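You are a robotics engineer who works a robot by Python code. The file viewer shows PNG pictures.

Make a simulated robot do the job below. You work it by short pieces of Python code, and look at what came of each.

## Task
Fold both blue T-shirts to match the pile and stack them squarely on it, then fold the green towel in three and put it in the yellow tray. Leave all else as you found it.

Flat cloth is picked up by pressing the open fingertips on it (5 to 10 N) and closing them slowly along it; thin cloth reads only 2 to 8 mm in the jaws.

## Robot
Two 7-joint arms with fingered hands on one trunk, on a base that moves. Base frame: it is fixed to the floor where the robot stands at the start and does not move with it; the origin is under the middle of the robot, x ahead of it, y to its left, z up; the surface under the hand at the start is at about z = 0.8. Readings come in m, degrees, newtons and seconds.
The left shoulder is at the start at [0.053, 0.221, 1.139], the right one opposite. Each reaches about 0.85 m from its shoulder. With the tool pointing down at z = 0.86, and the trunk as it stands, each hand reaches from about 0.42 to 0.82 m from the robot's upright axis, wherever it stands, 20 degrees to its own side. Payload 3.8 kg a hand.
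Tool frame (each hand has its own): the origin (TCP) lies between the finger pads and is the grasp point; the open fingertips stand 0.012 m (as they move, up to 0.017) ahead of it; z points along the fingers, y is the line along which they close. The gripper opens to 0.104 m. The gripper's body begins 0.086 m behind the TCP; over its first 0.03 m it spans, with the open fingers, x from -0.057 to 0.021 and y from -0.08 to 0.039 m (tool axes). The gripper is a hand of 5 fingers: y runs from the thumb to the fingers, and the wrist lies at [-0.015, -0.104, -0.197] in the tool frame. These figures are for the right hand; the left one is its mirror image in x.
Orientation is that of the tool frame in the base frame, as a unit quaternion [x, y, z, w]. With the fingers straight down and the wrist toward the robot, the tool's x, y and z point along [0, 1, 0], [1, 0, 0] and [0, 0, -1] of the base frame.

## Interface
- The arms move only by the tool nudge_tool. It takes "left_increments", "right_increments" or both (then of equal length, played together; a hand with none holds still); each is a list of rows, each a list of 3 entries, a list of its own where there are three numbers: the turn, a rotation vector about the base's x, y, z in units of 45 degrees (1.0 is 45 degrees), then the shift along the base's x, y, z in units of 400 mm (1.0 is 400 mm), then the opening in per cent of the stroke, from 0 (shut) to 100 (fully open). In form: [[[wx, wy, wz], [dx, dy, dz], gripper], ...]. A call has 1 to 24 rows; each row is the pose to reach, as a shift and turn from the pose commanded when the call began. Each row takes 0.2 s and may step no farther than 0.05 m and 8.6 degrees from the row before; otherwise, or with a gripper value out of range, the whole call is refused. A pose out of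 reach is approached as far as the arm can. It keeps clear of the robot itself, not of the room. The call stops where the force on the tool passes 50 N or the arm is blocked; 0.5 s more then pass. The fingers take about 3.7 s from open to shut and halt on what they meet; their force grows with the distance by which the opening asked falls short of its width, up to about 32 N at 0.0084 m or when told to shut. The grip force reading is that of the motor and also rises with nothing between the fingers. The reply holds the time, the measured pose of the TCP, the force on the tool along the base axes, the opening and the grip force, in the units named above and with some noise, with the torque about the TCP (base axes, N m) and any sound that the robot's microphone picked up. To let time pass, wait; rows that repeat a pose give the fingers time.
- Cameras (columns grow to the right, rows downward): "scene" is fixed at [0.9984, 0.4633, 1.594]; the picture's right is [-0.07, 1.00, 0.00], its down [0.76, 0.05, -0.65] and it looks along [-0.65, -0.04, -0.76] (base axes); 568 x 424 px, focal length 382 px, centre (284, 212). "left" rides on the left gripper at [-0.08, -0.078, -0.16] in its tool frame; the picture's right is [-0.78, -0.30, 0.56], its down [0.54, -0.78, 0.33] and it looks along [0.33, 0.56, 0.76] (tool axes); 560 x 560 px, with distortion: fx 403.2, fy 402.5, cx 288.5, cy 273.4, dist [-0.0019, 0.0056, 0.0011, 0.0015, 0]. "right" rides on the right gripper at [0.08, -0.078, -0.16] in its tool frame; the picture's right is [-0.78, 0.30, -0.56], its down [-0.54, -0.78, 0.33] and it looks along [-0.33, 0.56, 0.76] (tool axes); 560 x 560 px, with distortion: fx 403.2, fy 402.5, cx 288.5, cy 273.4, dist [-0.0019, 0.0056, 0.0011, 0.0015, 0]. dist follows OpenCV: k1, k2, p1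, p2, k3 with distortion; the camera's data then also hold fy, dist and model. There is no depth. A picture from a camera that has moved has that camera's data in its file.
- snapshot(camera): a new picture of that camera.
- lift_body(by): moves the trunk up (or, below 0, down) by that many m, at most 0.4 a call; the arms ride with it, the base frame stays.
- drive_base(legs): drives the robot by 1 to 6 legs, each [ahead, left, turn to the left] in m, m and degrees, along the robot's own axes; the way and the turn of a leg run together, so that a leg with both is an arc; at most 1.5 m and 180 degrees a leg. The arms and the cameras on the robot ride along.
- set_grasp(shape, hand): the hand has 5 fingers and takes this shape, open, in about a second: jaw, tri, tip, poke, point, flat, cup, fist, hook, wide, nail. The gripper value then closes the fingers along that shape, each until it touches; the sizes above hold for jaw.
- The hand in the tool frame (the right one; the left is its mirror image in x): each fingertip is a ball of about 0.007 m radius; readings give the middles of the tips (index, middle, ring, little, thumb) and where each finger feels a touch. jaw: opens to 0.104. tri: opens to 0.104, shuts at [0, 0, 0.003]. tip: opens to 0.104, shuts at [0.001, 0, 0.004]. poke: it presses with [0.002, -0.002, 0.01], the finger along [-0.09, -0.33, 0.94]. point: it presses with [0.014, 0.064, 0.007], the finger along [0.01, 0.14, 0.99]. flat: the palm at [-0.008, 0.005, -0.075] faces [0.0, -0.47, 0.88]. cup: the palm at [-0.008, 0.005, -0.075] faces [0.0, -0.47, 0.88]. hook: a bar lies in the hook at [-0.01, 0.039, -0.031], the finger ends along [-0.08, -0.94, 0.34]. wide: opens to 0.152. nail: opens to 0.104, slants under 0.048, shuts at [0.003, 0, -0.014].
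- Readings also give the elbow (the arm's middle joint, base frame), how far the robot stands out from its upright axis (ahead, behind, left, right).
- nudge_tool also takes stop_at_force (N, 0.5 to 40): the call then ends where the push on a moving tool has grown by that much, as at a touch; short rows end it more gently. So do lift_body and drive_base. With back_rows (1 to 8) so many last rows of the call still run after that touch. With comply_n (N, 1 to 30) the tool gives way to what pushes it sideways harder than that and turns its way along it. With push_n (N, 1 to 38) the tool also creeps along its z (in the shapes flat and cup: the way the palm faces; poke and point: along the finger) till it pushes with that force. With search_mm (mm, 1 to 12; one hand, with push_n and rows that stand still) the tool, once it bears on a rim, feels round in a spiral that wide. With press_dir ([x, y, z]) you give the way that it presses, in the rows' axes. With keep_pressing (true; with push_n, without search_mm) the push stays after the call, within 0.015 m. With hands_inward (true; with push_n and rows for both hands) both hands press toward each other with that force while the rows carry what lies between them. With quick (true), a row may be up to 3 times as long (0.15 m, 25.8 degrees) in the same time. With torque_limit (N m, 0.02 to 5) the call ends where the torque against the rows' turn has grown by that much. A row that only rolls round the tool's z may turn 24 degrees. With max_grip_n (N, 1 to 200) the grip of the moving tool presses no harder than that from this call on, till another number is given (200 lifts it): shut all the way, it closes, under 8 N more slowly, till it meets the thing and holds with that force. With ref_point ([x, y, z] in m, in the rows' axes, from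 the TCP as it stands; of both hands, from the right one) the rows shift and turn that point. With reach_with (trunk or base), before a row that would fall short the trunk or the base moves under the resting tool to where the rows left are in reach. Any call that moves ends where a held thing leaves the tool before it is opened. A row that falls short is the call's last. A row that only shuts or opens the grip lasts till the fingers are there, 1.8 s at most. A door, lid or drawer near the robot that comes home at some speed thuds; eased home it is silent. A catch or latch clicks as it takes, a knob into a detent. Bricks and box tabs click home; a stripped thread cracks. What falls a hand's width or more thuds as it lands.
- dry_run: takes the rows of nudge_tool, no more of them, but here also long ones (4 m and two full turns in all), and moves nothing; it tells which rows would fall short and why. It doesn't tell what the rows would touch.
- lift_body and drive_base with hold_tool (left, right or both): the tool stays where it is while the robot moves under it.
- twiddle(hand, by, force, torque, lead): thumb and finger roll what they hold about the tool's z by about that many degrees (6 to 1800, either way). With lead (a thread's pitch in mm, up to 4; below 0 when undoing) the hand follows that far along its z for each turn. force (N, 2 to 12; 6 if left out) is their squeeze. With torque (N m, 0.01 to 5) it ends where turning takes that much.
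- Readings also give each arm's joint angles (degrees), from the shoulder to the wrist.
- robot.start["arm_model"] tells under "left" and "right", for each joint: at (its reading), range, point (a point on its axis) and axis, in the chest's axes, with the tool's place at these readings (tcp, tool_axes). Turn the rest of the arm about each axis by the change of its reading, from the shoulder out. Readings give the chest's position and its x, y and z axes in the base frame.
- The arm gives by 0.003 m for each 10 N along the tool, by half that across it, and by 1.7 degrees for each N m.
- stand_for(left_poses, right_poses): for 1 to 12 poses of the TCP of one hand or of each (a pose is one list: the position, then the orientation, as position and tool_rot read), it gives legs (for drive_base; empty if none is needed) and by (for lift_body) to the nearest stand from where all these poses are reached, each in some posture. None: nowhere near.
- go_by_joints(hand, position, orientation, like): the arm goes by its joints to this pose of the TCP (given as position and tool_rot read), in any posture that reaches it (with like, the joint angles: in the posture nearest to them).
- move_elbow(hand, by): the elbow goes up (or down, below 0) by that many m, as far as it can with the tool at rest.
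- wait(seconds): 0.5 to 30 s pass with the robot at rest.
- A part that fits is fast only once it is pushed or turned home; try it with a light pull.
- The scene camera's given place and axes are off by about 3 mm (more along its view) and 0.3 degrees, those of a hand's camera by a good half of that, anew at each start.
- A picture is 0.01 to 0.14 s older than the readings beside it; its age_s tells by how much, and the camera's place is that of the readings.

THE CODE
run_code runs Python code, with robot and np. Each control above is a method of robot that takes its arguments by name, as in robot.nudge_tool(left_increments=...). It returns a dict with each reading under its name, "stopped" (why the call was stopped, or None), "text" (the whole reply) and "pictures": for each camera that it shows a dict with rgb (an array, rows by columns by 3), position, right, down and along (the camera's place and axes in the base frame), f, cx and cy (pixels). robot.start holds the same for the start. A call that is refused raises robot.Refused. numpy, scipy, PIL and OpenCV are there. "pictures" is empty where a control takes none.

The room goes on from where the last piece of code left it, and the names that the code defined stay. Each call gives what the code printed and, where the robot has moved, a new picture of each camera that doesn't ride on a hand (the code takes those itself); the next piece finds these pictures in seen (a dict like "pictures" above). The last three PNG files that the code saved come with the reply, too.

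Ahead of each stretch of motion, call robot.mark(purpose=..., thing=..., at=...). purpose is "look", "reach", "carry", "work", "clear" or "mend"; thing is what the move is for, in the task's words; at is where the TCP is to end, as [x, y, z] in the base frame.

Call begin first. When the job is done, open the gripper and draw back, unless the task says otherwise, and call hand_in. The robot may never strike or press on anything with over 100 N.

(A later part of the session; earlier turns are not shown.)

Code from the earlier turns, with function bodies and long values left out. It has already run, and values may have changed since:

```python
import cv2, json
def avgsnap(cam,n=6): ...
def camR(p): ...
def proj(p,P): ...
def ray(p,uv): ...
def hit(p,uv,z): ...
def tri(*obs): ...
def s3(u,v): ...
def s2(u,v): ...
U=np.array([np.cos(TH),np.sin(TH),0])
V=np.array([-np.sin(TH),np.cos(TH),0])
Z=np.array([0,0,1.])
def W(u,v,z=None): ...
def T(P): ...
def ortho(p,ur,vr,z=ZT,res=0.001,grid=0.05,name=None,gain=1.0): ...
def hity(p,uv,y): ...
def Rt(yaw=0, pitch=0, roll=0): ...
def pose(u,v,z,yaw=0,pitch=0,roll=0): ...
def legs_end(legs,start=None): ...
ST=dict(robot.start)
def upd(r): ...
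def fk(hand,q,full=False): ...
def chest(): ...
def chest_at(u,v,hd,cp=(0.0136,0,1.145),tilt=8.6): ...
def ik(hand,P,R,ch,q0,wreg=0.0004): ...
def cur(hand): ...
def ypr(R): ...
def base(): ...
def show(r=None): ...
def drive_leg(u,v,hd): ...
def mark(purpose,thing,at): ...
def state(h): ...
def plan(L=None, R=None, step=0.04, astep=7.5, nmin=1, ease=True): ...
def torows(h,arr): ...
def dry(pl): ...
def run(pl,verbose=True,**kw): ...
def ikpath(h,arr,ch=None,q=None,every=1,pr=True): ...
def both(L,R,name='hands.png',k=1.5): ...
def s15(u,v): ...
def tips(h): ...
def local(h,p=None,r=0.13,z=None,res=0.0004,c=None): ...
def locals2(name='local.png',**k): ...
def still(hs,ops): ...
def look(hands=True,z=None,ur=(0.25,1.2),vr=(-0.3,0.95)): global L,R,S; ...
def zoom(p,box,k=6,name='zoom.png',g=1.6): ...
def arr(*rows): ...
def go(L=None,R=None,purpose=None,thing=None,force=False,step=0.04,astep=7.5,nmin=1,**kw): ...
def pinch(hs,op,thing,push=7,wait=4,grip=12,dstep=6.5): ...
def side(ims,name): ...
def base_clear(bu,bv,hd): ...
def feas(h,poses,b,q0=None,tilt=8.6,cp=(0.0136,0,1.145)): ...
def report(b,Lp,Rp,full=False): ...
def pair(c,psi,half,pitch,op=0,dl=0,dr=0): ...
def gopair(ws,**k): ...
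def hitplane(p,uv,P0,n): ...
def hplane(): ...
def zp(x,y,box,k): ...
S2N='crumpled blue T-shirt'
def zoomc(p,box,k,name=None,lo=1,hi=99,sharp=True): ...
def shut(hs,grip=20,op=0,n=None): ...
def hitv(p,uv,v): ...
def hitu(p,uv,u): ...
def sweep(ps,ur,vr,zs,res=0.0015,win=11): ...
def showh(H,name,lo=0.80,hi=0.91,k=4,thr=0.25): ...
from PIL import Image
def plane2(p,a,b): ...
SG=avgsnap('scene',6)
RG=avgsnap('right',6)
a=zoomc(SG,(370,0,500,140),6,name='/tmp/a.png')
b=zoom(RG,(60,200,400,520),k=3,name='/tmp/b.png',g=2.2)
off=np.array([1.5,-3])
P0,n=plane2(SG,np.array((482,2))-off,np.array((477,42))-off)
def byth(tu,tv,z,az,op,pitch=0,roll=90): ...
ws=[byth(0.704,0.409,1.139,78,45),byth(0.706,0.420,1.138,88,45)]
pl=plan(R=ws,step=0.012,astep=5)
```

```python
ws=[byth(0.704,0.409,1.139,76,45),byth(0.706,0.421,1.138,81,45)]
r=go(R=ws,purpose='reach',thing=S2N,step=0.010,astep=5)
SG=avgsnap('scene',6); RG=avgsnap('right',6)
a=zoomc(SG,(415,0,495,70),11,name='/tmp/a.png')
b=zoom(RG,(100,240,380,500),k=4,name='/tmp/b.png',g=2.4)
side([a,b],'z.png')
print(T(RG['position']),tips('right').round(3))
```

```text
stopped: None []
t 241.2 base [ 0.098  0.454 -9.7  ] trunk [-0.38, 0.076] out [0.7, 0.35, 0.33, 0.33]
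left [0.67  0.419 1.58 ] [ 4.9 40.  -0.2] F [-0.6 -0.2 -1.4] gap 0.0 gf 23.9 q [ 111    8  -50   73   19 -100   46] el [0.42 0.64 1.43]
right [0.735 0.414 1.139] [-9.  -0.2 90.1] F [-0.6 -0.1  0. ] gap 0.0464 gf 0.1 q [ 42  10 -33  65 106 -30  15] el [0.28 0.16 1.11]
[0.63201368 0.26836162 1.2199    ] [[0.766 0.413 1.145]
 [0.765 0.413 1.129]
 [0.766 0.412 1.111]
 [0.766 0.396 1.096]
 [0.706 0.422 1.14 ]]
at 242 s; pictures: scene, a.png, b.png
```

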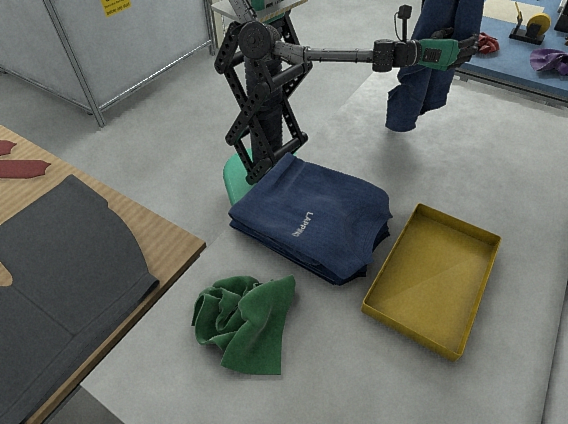

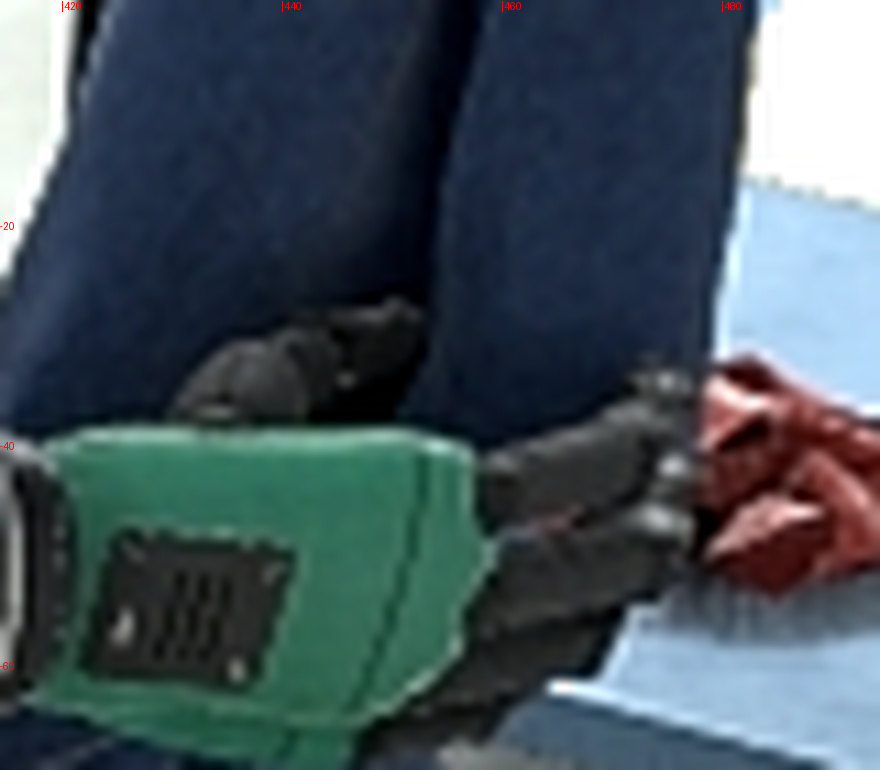

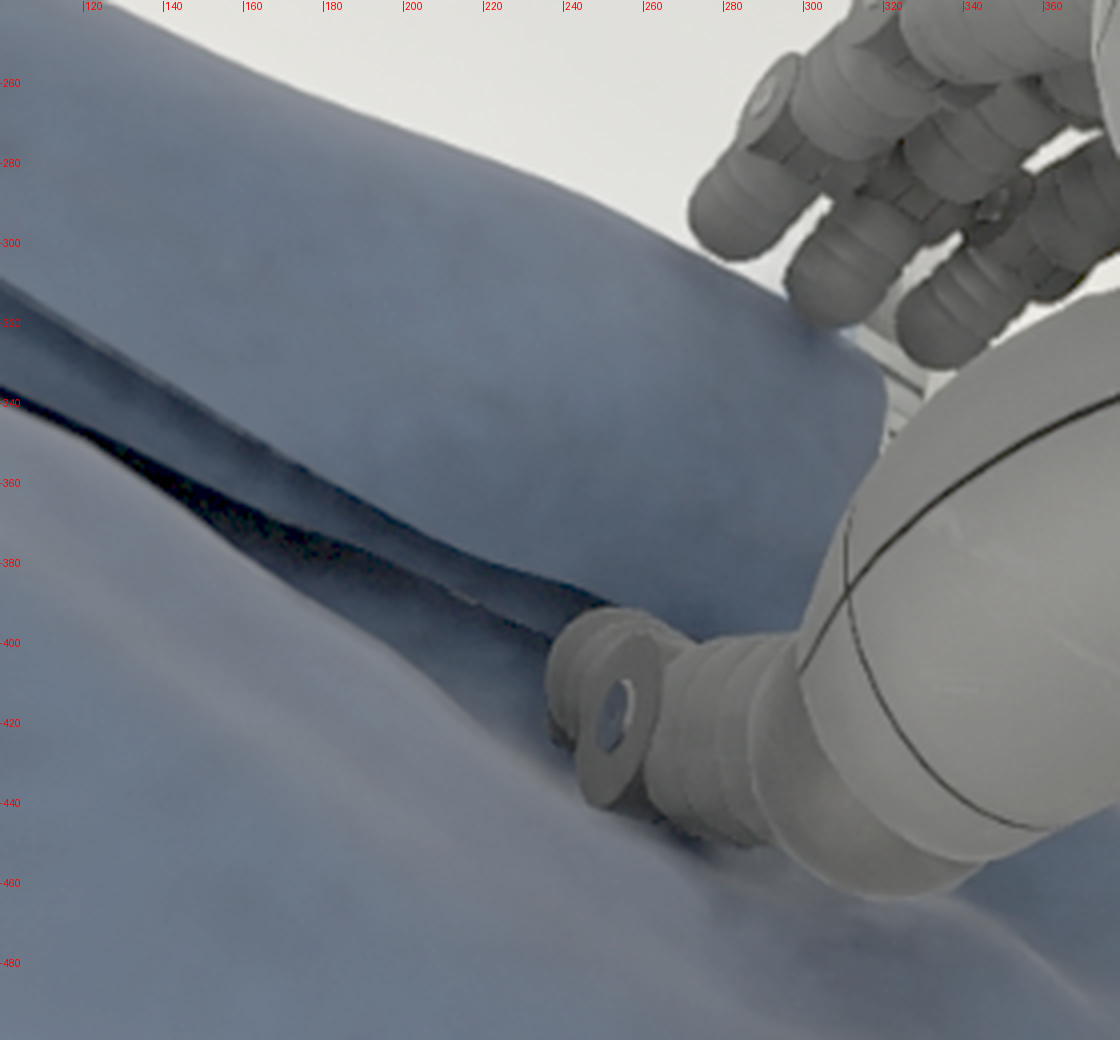

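```python
ws=[byth(0.697,0.422,1.138,81,58),byth(0.697,0.430,1.138,79,58)]
r=go(R=ws,purpose='reach',thing=S2N,step=0.005,astep=5,nmin=4)
SG=avgsnap('scene',6); RG=avgsnap('right',6)
a=zoomc(SG,(415,0,495,70),11,name='/tmp/a.png')
b=zoom(RG,(100,240,380,500),k=4,name='/tmp/b.png',g=2.4)
print(T(RG['position']),tips('right').round(3))
```

```text
stopped: None []
t 245.5 base [ 0.098  0.454 -9.7  ] trunk [-0.38, 0.076] out [0.7, 0.35, 0.33, 0.33]
left [0.67  0.419 1.58 ] [ 4.9 40.  -0.2] F [-0.4 -0.2 -1.7] gap 0.0 gf 23.7 q [ 111    8  -50   73   19 -100   46] el [0.42 0.64 1.43]
right [0.733 0.421 1.137] [-10.9   0.1  89.7] F [-0.6 -0.2  0.1] gap 0.0583 gf 0.1 q [ 41  11 -35  68 103 -26  18] el [0.27 0.16 1.1 ]
[0.6251063  0.27859822 1.219     ] [[0.769 0.419 1.143]
 [0.769 0.418 1.125]
 [0.769 0.415 1.11 ]
 [0.769 0.401 1.094]
 [0.696 0.432 1.137]]
at 246 s; pictures: scene, a.png, b.png
```

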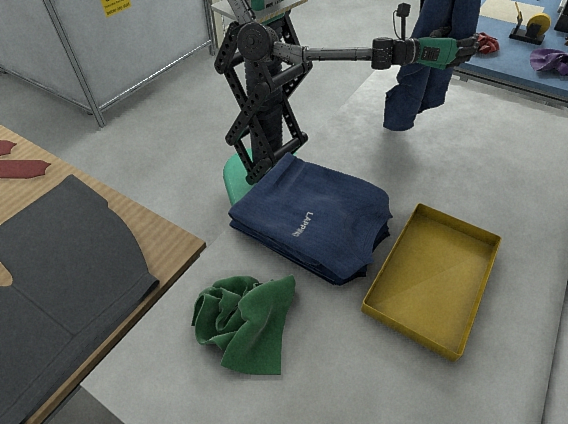

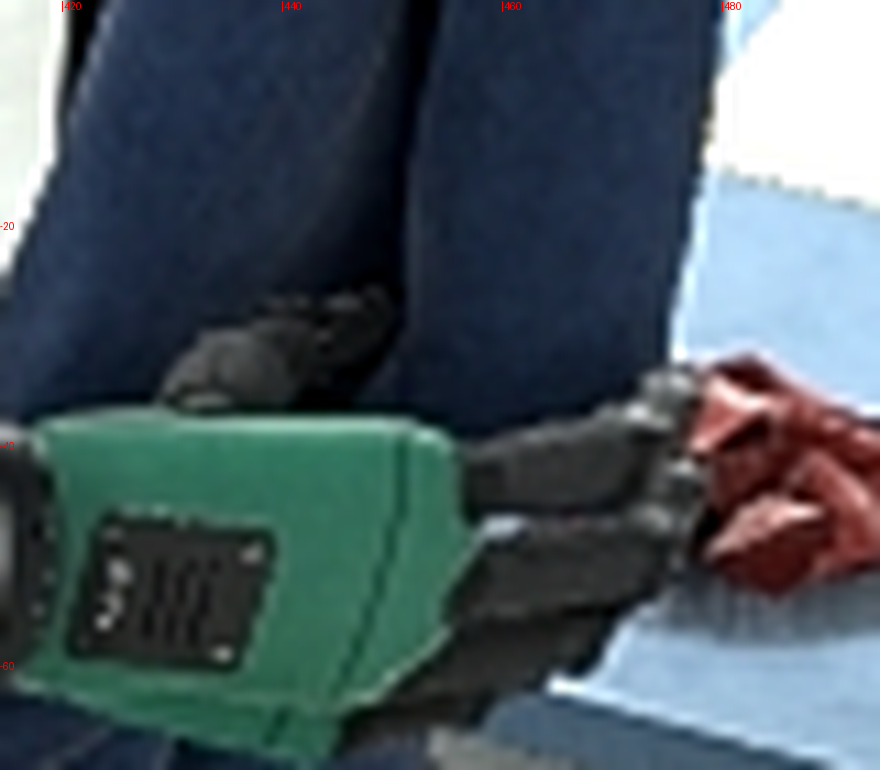

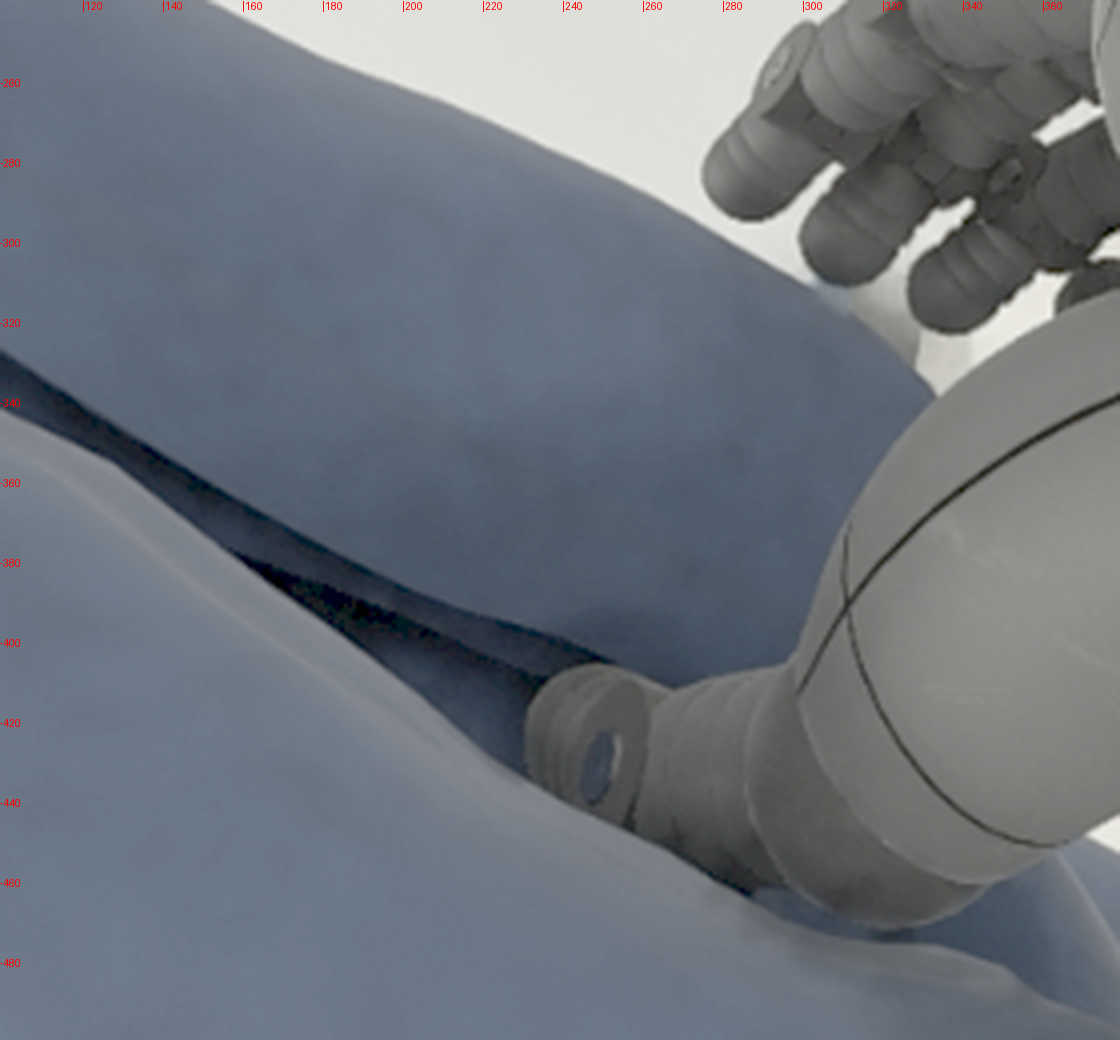

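```python
def curve_hit(pA,uv,pB,poly):
    # point on ray of pA whose projection in pB is nearest to the polyline
    d=ray(pA,uv);t=np.linspace(0.08,0.5,2000);X=pA['position']+t[:,None]*d;q=proj(pB,X)
    poly=np.array(poly,float);pp=np.concatenate([np.linspace(poly[i],poly[i+1],40) for i in range(len(poly)-1)])
    D=np.linalg.norm(q[:,None]-pp[None],axis=2).min(1);i=D.argmin();return X[i],D[i]
P,Rm=cur('right')
edge=np.array([(455.5,-10),(454,2),(451.5,20),(450.8,29),(449,33),(446.5,36)])-off
for uv in [(100,327),(160,366),(200,387),(230,396),(250,404)]:
    X,e=curve_hit(RG,uv,SG,edge);print('edge',uv,T(X).round(3),((X-P)@Rm).round(3),round(e,1))
fold=np.array([(481,-10),(479.5,2),(477,20),(475,33),(474,45)])-off
for uv in [(160,245),(220,270),(280,298),(320,322)]:
    X,e=curve_hit(RG,uv,SG,fold);print('fold',uv,T(X).round(3),((X-P)@Rm).round(3),round(e,1))
print(ST['right_fingertips'])
print([k for k in ST if k.startswith('right')]); print(ST.get('right_touch'))
zoomc(SG,(425,10,485,55),20,name='a.png')
```

```text
edge (100, 327) [0.694 0.413 1.213] [ 0.076 -0.036 -0.016] 0.1
edge (160, 366) [0.697 0.423 1.186] [ 0.049 -0.035 -0.006] 0.1
edge (200, 387) [0.699 0.428 1.167] [ 0.03  -0.034 -0.   ] 0.2
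edge (230, 396) [0.702 0.428 1.153] [ 0.015 -0.031  0.001] 0.1
edge (250, 404) [0.704 0.431 1.141] [ 0.004 -0.029  0.004] 0.0
fold (160, 245) [0.752 0.428 1.209] [0.072 0.018 0.01 ] 0.2
fold (220, 270) [0.759 0.428 1.179] [0.042 0.025 0.011] 0.0
fold (280, 298) [0.767 0.429 1.141] [0.004 0.032 0.014] 0.0
fold (320, 322) [0.773 0.434 1.109] [-0.028  0.037  0.02 ] 1.7
[[0.0059, 0.0364, 0.0042], [-0.0119, 0.0368, 0.0036], [-0.027, 0.0369, 0.001], [-0.0429, 0.0392, -0.0124], [0.0001, -0.0382, 0.0033]]
['right_position', 'right_tool_rot', 'right_ft_force', 'right_wrist_torque', 'right_finger_gap', 'right_grasp_force', 'right_shape', 'right_fingertips', 'right_joint angles', 'right_elbow', "right joints allow a turn about the tool's z of", 'right_mean force']
None
at 246 s; pictures: a.png
```

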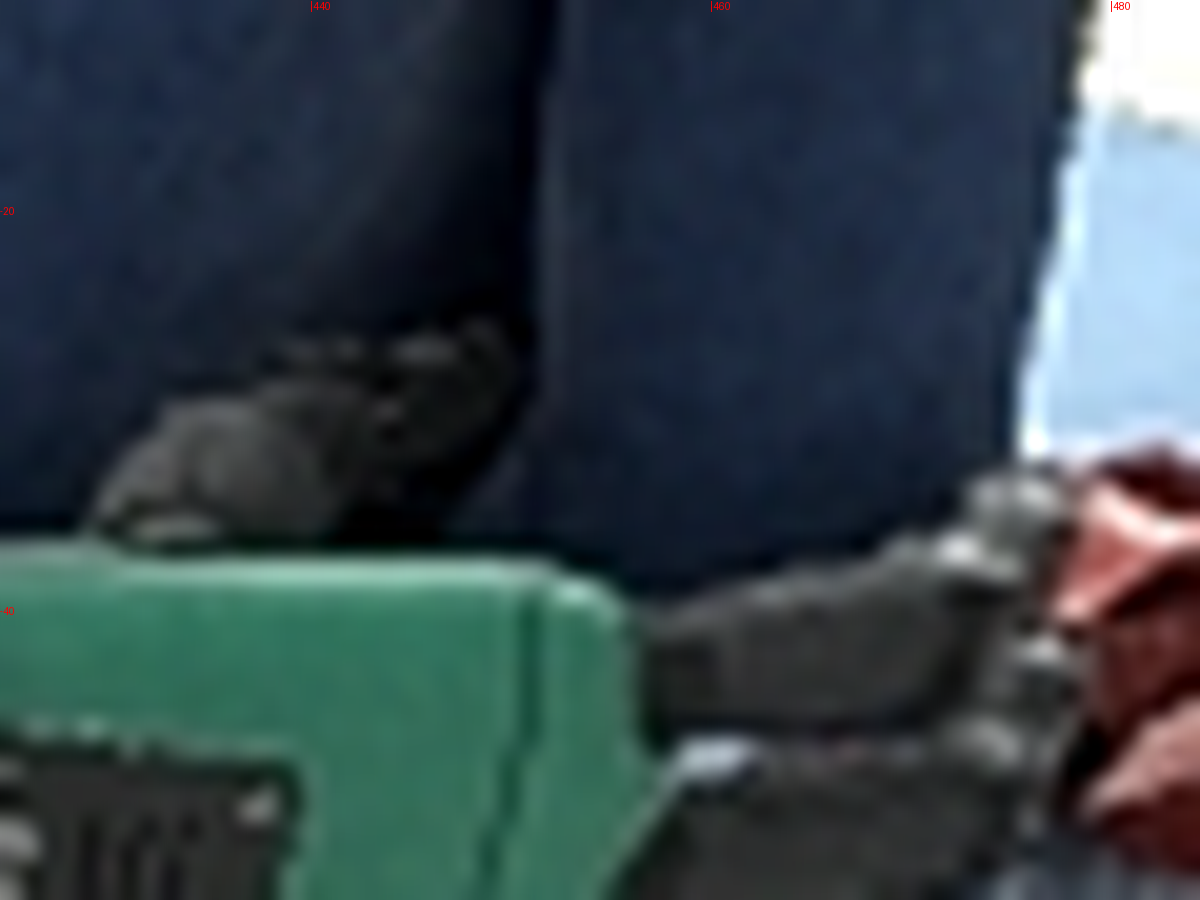

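```python
ws=[byth(0.697,0.433,1.136,84,78),byth(0.699,0.436,1.134,100,78),byth(0.712,0.443,1.134,100,48)]
print(np.round(ws,3))
pl=plan(R=ws,step=0.006,astep=4);print(dry(pl),len(pl['right']))
ikpath('right',pl['right'],every=2);
```

```text
[[ 0.743  0.426  1.136 -6.     0.    90.    78.   ]
 [ 0.745  0.442  1.134 10.     0.    90.    78.   ]
 [ 0.744  0.447  1.134 10.     0.    90.    48.   ]]
[('right hand would fall short', 'row 8, 9 (row 8: the arm is stretched; short by 0.005 m and 1.0 degrees; the last pose is in reach with the trunk moved by -0.15 m; with reach_with the robot looks for a place from which the rows are in reach)')] 9
right [ 7.400e-01  4.200e-01  1.140e+00 -1.014e+01  7.000e-02  8.978e+01] err 0.000 0.0 [ 42  10 -34  66 104 -27  16] [0.28 0.17 1.11]
right [ 0.74  0.43  1.14 -5.18  0.   90.  ] err 0.000 0.0 [ 46   6 -31  56 109 -36   8] [0.3  0.18 1.12]
right [ 0.74  0.43  1.13  1.93  0.   90.  ] err 0.000 0.0 [ 53   2 -29  42 113 -47   0] [0.32 0.2  1.15]
right [ 0.75  0.44  1.13  9.03  0.   90.  ] err 0.001 0.3 [ 68  -5 -32  11 126 -61 -15] [0.36 0.23 1.22]
right [ 0.74  0.45  1.13 10.    0.   90.  ] err 0.002 0.6 [ 68  -6 -33  11 126 -61 -15] [0.36 0.23 1.22]
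at 249 s; pictures: scene
```

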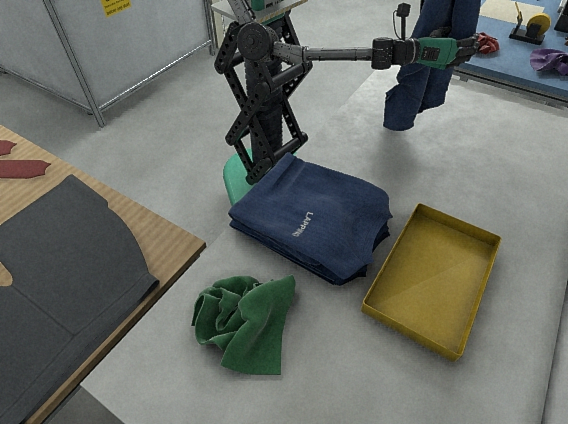

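```python
wr=[byth(0.697,0.433,1.136,82,76),byth(0.698,0.435,1.134,90,76)]
wl=[(0.67,0.419,1.58,3,40,0,0),(0.67,0.417,1.58,-12,40,0,0)]
r=go(L=wl,R=wr,purpose='reach',thing=S2N,step=0.006,astep=3)
SG=avgsnap('scene',6); RG=avgsnap('right',6)
a=zoomc(SG,(415,0,495,70),11,name='/tmp/a.png')
b=zoom(RG,(100,220,400,500),k=4,name='/tmp/b.png',g=2.4)
print(T(RG['position']),tips('right').round(3))
```

```text
stopped: None []
t 253.4 base [ 0.098  0.454 -9.7  ] trunk [-0.38, 0.076] out [0.72, 0.35, 0.35, 0.33]
left [0.67  0.417 1.58 ] [-12.1  40.1   0.4] F [-0.6 -0.1 -1.6] gap 0.0 gf 24.1 q [106  13 -42  79  29 -91  36] el [0.43 0.67 1.4 ]
right [0.744 0.433 1.135] [ 0.1  0.2 90.5] F [-0.7 -0.   0. ] gap 0.0796 gf 0.1 q [ 50   2 -28  46 112 -44   1] el [0.31 0.2  1.14]
[0.66517311 0.27181735 1.2144    ] [[0.789 0.437 1.141]
 [0.79  0.437 1.124]
 [0.791 0.434 1.107]
 [0.793 0.418 1.093]
 [0.696 0.435 1.135]]
at 254 s; pictures: scene, a.png, b.png
```

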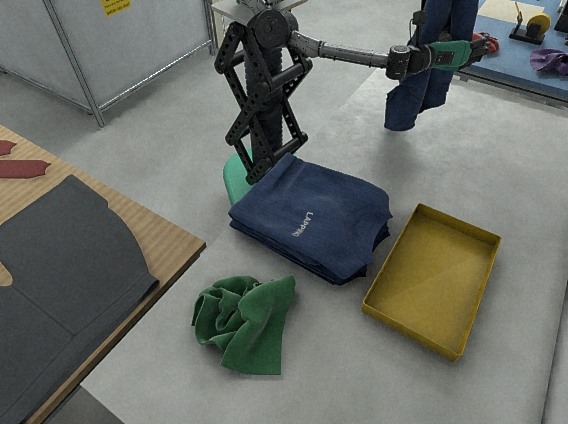

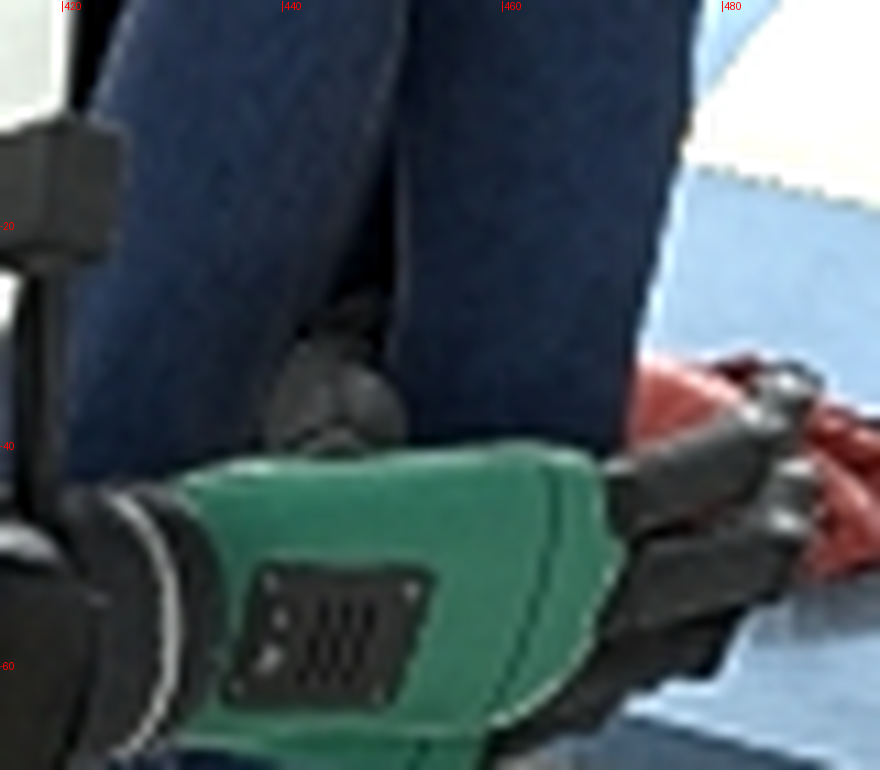

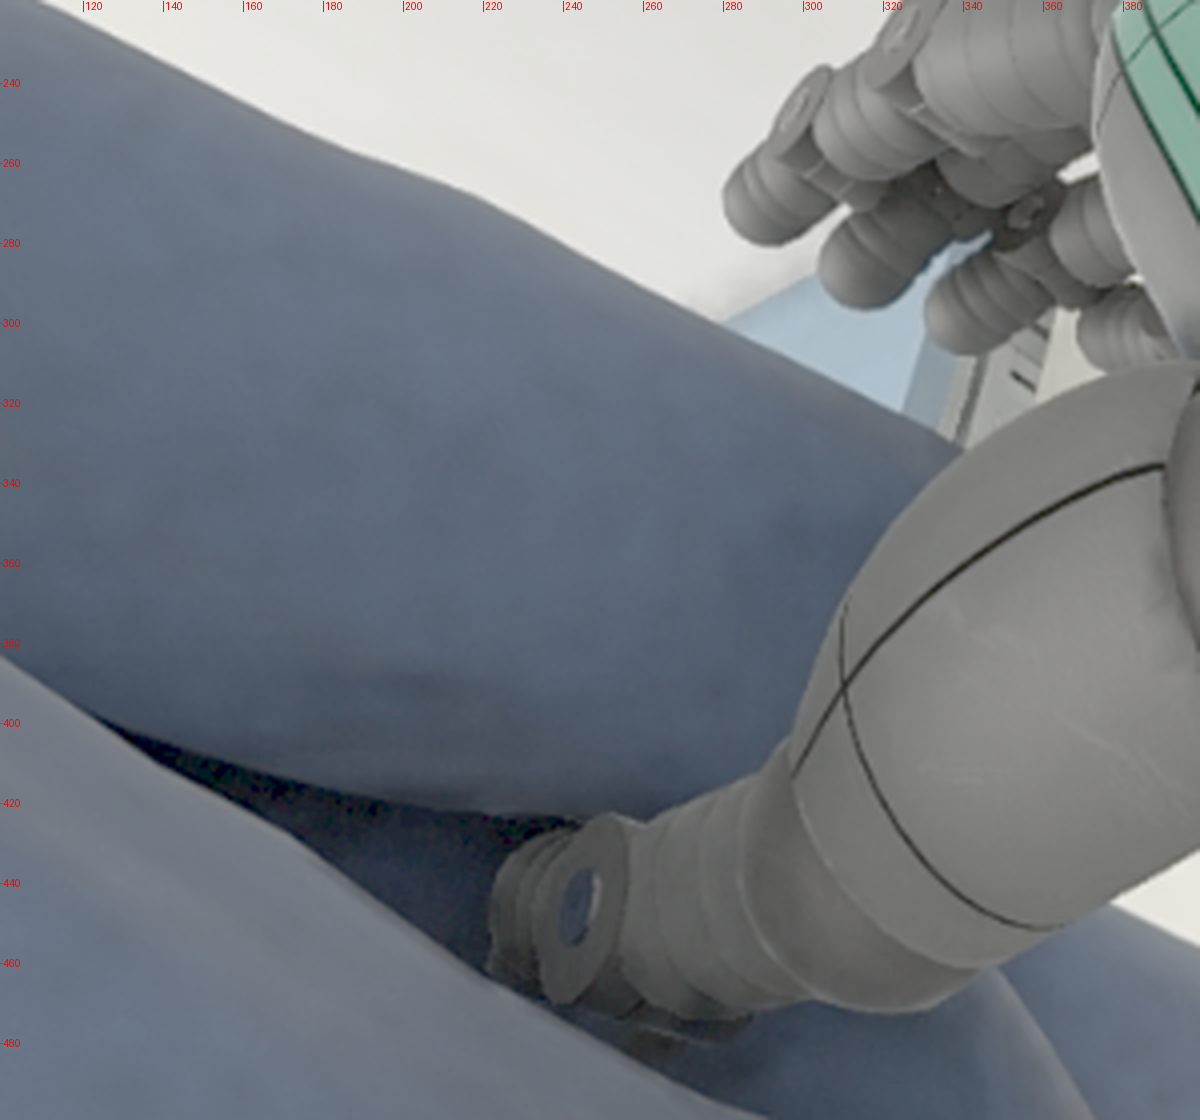

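```python
P,Rm=cur('right')
edge=np.array([(452,-10),(451,2),(450,20),(449.8,32),(449,45)])-off
for uv in [(125,400),(160,411),(200,419),(240,423)]:
    X,e=curve_hit(RG,uv,SG,edge);print('edge',uv,T(X).round(3),((X-P)@Rm).round(3),round(e,1))
fold=np.array([(480,-10),(478,2),(474,20),(471,38),(469,50)])-off
for uv in [(160,245),(220,270),(280,301),(335,329)]:
    X,e=curve_hit(RG,uv,SG,fold);print('fold',uv,T(X).round(3),((X-P)@Rm).round(3),round(e,1))
Image.fromarray((255*(RG['rgb']/255.)**(1/1.8)).astype(np.uint8)).resize((1120,1120),Image.LANCZOS).save('r.png')
```

```text
edge (125, 400) [0.691 0.42  1.19 ] [ 0.056 -0.053 -0.012] 0.2
edge (160, 411) [0.693 0.424 1.177] [ 0.042 -0.05  -0.009] 0.2
edge (200, 419) [0.697 0.425 1.161] [ 0.027 -0.047 -0.007] 0.1
edge (240, 423) [0.702 0.425 1.146] [ 0.011 -0.042 -0.008] 0.0
fold (160, 245) [0.749 0.421 1.208] [ 0.073  0.006 -0.011] 0.1
fold (220, 270) [0.753 0.419 1.182] [ 0.047  0.009 -0.013] 0.1
fold (280, 301) [0.759 0.422 1.149] [ 0.014  0.015 -0.01 ] 0.2
fold (335, 329) [0.765 0.426 1.114] [-0.021  0.021 -0.007] 0.1
at 254 s; pictures: r.png
```

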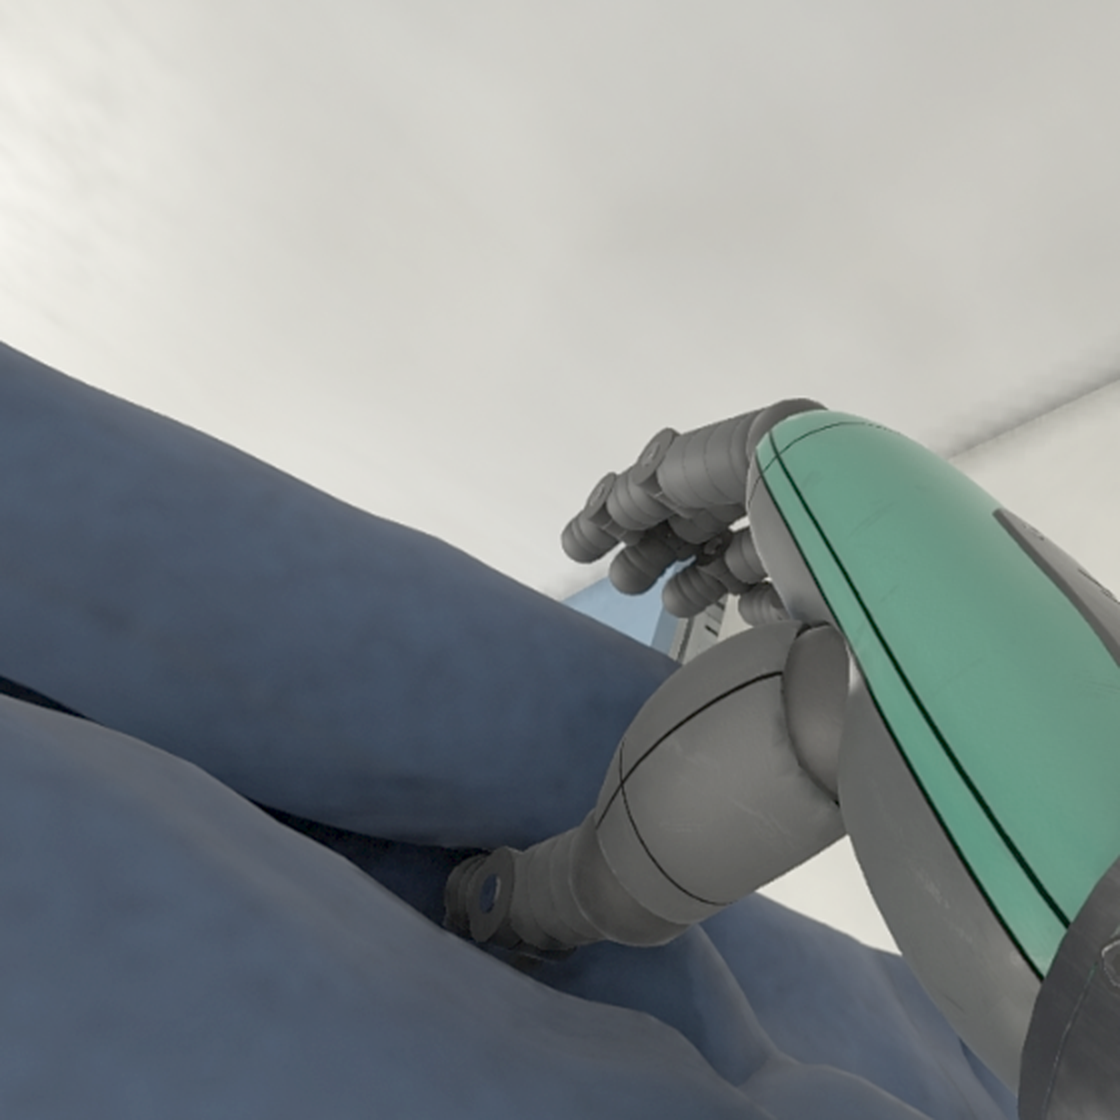

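```python
ops=np.linspace(76,0,13)[1:]
rows=np.array([(0.744-0.032*min(1,(76-o)/66),0.433+0.002*min(1,(76-o)/40),1.134,0,0,90,o) for o in list(ops)+[0]])
mark('work',S2N,rows[-1][:3])
r=run({'right':rows},max_grip_n=24)
SG=avgsnap('scene',6); RG=avgsnap('right',6)
a=zoomc(SG,(400,0,495,90),9,name='/tmp/a.png')
b=zoom(RG,(100,220,400,500),k=4,name='/tmp/b.png',g=2.4)
print(tips('right').round(3))
```

```text
stopped: None [('left_mean force', [-0.14, -0.4, -1.52]), ('right_mean force', [-0.25, -0.38, -0.09])]
t 257.4 base [ 0.098  0.454 -9.7  ] trunk [-0.38, 0.076] out [0.66, 0.35, 0.35, 0.33]
left [0.67  0.417 1.58 ] [-12.1  39.9   0.3] F [-0.4 -0.  -1.5] gap 0.0 gf 23.6 q [106  13 -42  79  29 -91  36] el [0.43 0.67 1.4 ]
right [0.712 0.435 1.133] [ 0.1  0.  89.8] F [-0.4  0.3 -0.1] gap 0.0022 gf 24.0 q [ 44   9 -33  62 110 -39   9] el [0.29 0.17 1.11]
[[0.719 0.439 1.138]
 [0.72  0.439 1.122]
 [0.714 0.435 1.106]
 [0.716 0.423 1.09 ]
 [0.707 0.436 1.132]]
at 258 s; pictures: scene, a.png, b.png
```

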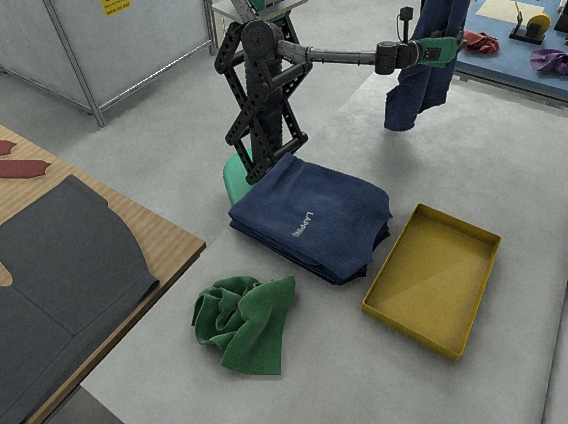

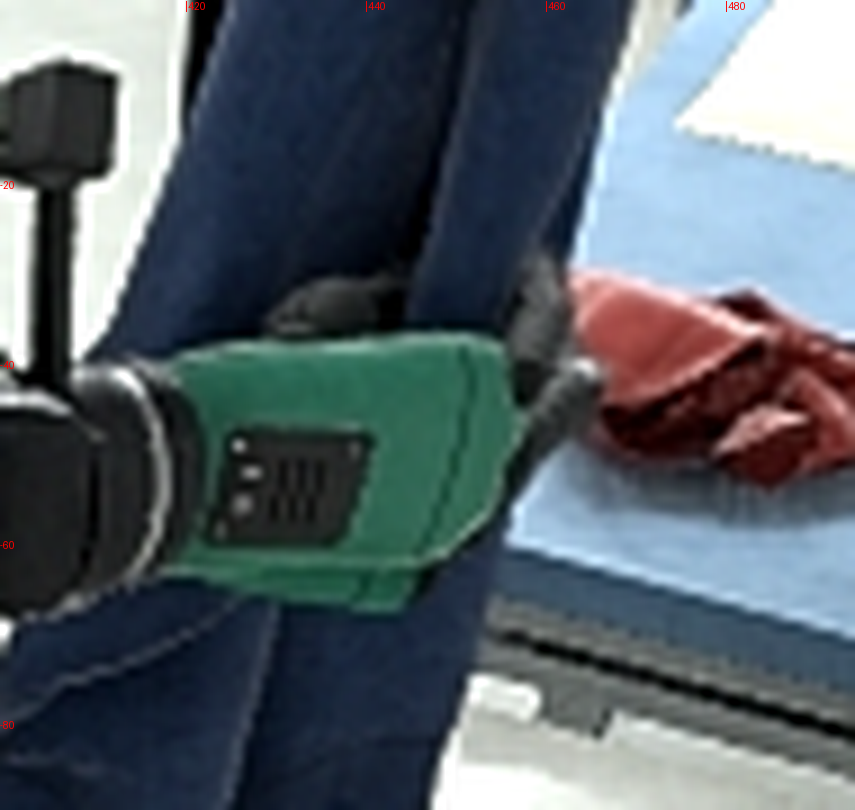

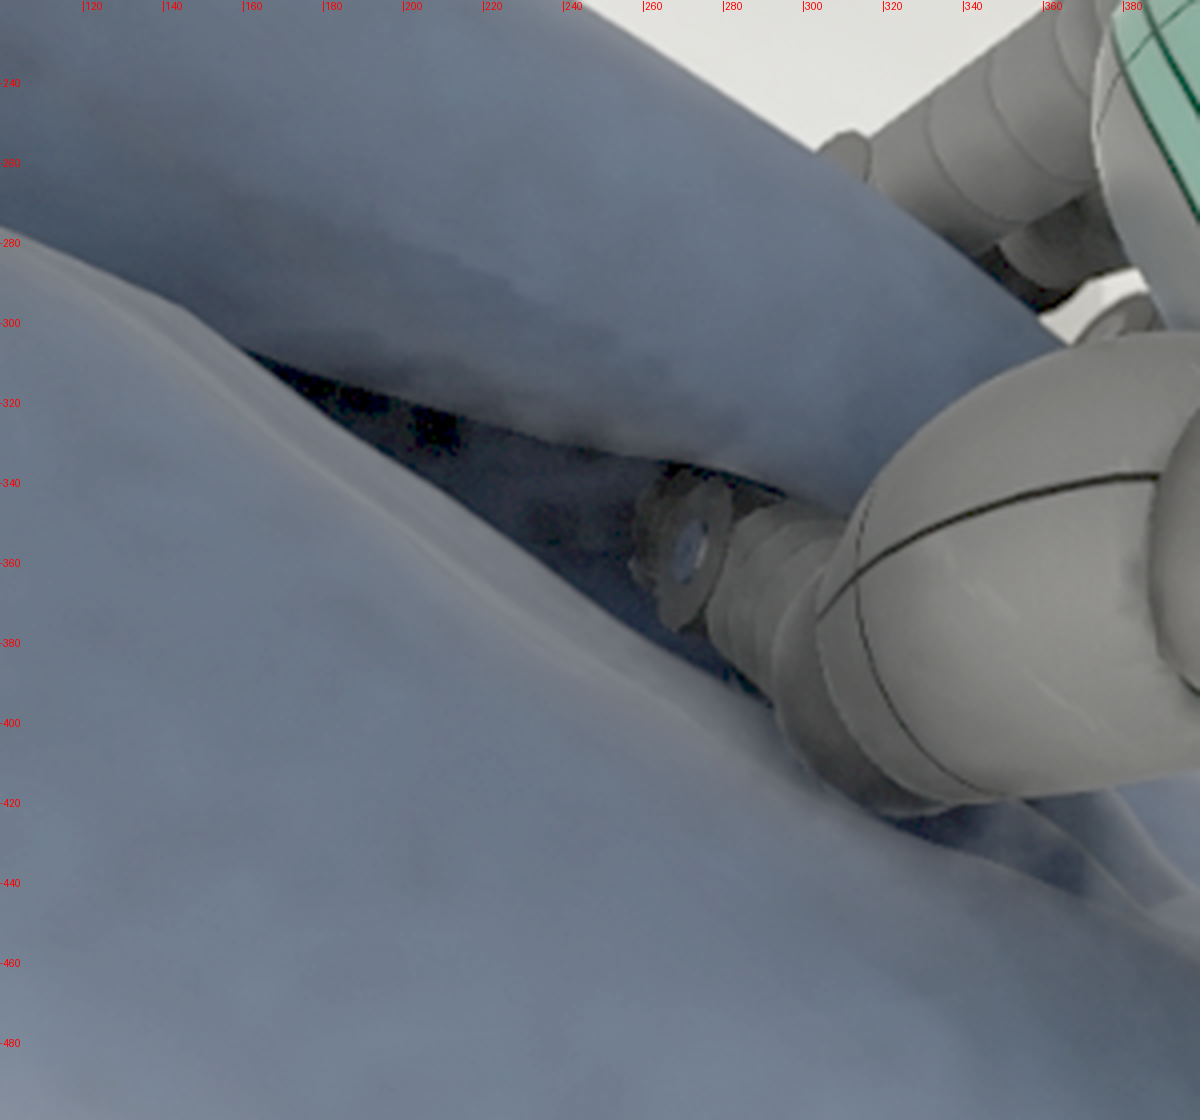

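```python
wl=[(0.668,0.50,1.58,-10,40,0,0),(0.665,0.60,1.575,-8,40,0,0),(0.66,0.675,1.57,-5,40,0,0),(0.655,0.70,1.56,-3,40,0,0)]
wr=[(0.69,0.335,1.175,-5,8,70,0),(0.67,0.29,1.265,-5,20,48,0),(0.66,0.268,1.40,-2,32,24,0),(0.655,0.255,1.56,3,40,0,0)]
pl=plan(L=wl,R=wr,step=0.035);print(dry(pl),len(pl['left']))
print(np.linalg.norm(pl['left'][:,:3]-pl['right'][:,:3],axis=1).round(3))
np.set_printoptions(suppress=True)
ikpath('right',pl['right'],every=3);ikpath('left',pl['left'],every=5);
```

```text
[('every row is in reach', '')] 17
[0.446 0.44  0.438 0.438 0.438 0.438 0.438 0.439 0.44  0.441 0.442 0.44
 0.44  0.441 0.442 0.444 0.445]
right [ 0.71  0.42  1.14 -0.86  0.84 87.33] err 0.000 0.0 [ 43  12 -34  66 108 -38  12] [0.28 0.15 1.11]
right [ 0.69  0.33  1.18 -5.    8.08 69.82] err 0.000 0.0 [ 45  30 -36  84  92 -38  28] [0.25 0.07 1.14]
right [ 0.67  0.29  1.25 -5.   18.32 51.13] err 0.000 0.0 [ 53  40 -36  97  73 -45  40] [0.25 0.03 1.18]
right [ 0.66  0.27  1.35 -3.52 27.87 33.02] err 0.000 0.0 [ 68  41 -38 102  60 -58  45] [0.27 0.02 1.24]
right [ 0.66  0.26  1.44 -0.78 34.74 16.92] err 0.000 0.0 [ 85  37 -41  98  54 -70  41] [0.29 0.04 1.3 ]
right [ 0.66  0.26  1.54  2.41 39.47  2.27] err 0.000 0.0 [101  30 -46  87  49 -78  33] [0.31 0.07 1.38]
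left [  0.67   0.43   1.58 -11.82  39.92   0.24] err 0.000 0.0 [105  14 -42  80  30 -91  36] [0.43 0.68 1.4 ]
left [ 0.67  0.56  1.58 -8.87 40.    0.  ] err 0.000 0.0 [100  31 -33  92  36 -95  29] [0.42 0.76 1.37]
left [ 0.66  0.67  1.57 -5.39 40.    0.  ] err 0.000 0.0 [ 95  43 -26  95  42 -95  23] [0.4  0.82 1.35]
left [ 0.66  0.7   1.56 -3.13 40.    0.  ] err 0.000 0.0 [ 92  47 -23  98  43 -95  23] [0.39 0.84 1.34]
at 259 s; pictures: scene
```

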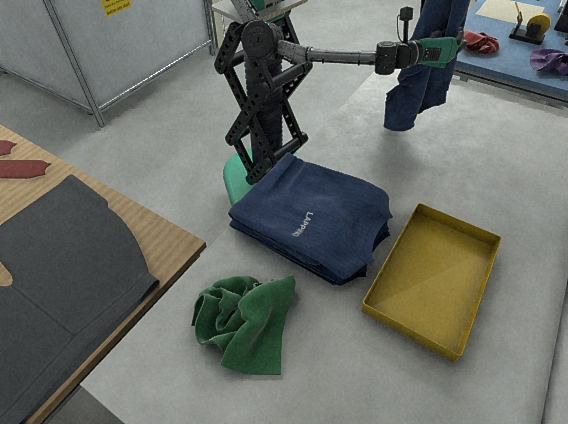

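```python
mark('work',S2N,wr[-1][:3])
r=run(pl)
SH1=avgsnap('scene',6); RH=avgsnap('right',3); LH=avgsnap('left',3)
a=zoomc(SH1,(300,0,560,200),5,name='/tmp/a.png')
both(LH,RH)
```

```text
stopped: None []
t 262.9 base [ 0.098  0.454 -9.7  ] trunk [-0.38, 0.076] out [0.6, 0.35, 0.51, 0.42]
left [0.654 0.7   1.561] [-3.1 40.1  0.1] F [-0.6 -1.2 -0.4] gap 0.0 gf 24.3 q [ 93  48 -24  98  43 -94  23] el [0.39 0.84 1.34]
right [0.655 0.256 1.56 ] [ 2.6 40.3  0.2] F [-0.7  1.7 -0.5] gap 0.0002 gf 24.0 q [105  29 -49  84  49 -77  33] el [0.31 0.07 1.39]
at 264 s; pictures: scene, a.png, hands.png
```

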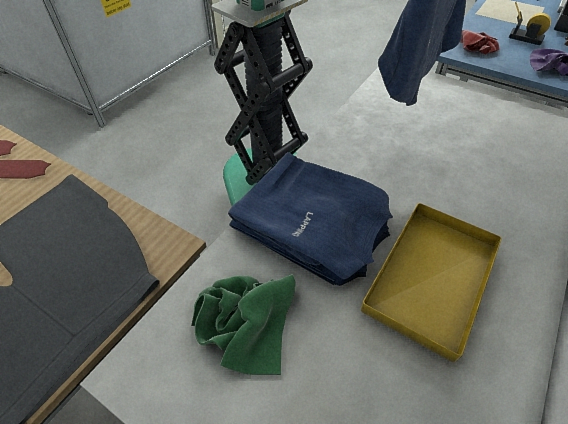

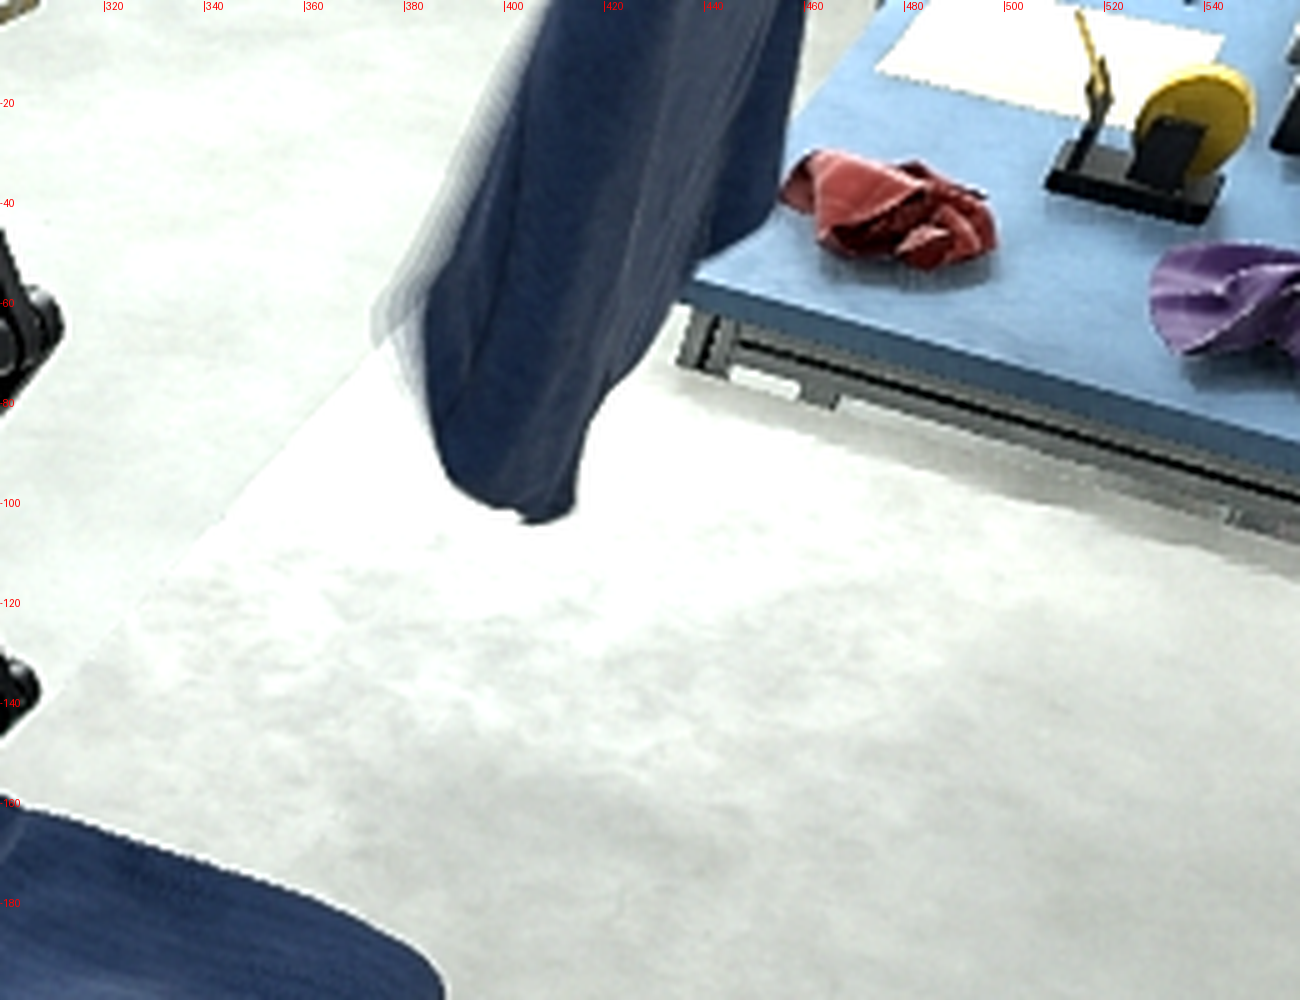

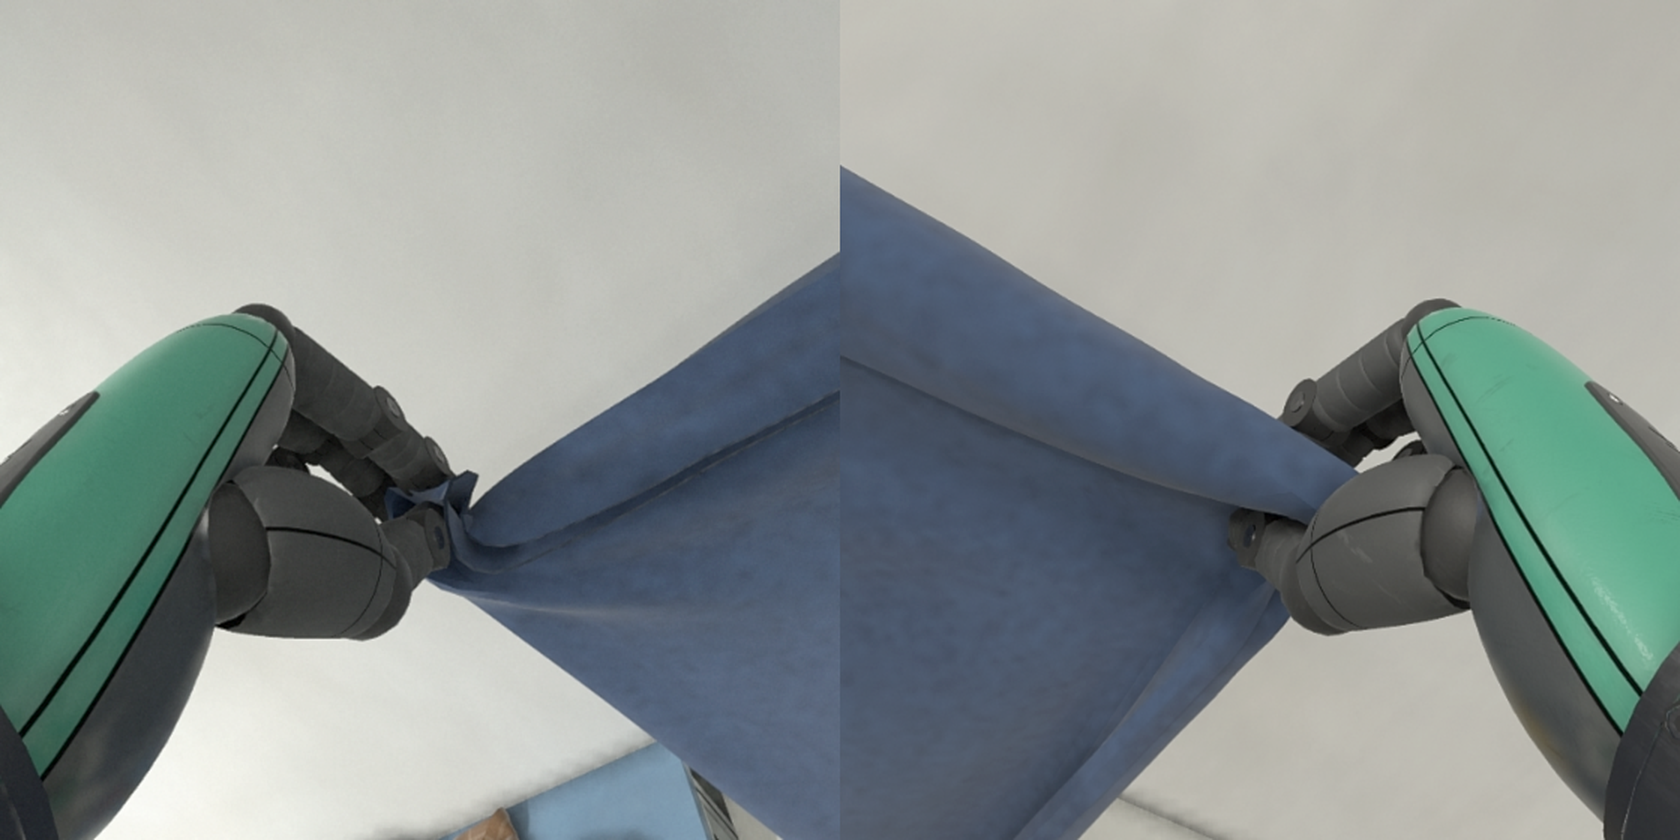

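```python
SH1=avgsnap('scene',10)
a=zoomc(SH1,(360,0,480,115),10,name='a.png')
# rectify on the hanging plane
def planeimg(p,u0,vr,zr,res=0.001,name=None):
    vs=np.arange(vr[0],vr[1],res);zs=np.arange(zr[1],zr[0],-res);zz,vv=np.meshgrid(zs,vs,indexing='ij')
    Pw=u0*U+vv[...,None]*V+zz[...,None]*Z;m=proj(p,Pw).astype(np.float32)
    im=cv2.remap(p['rgb'],m[...,0],m[...,1],cv2.INTER_CUBIC);im=(255*(im/255.)**(1/1.8)).astype(np.uint8)
    Image.fromarray(im).save(name)
planeimg(SH1,0.66,(0.0,1.0),(0.75,1.3),name='b.png')
```

```text
at 266 s; pictures: a.png, b.png
```

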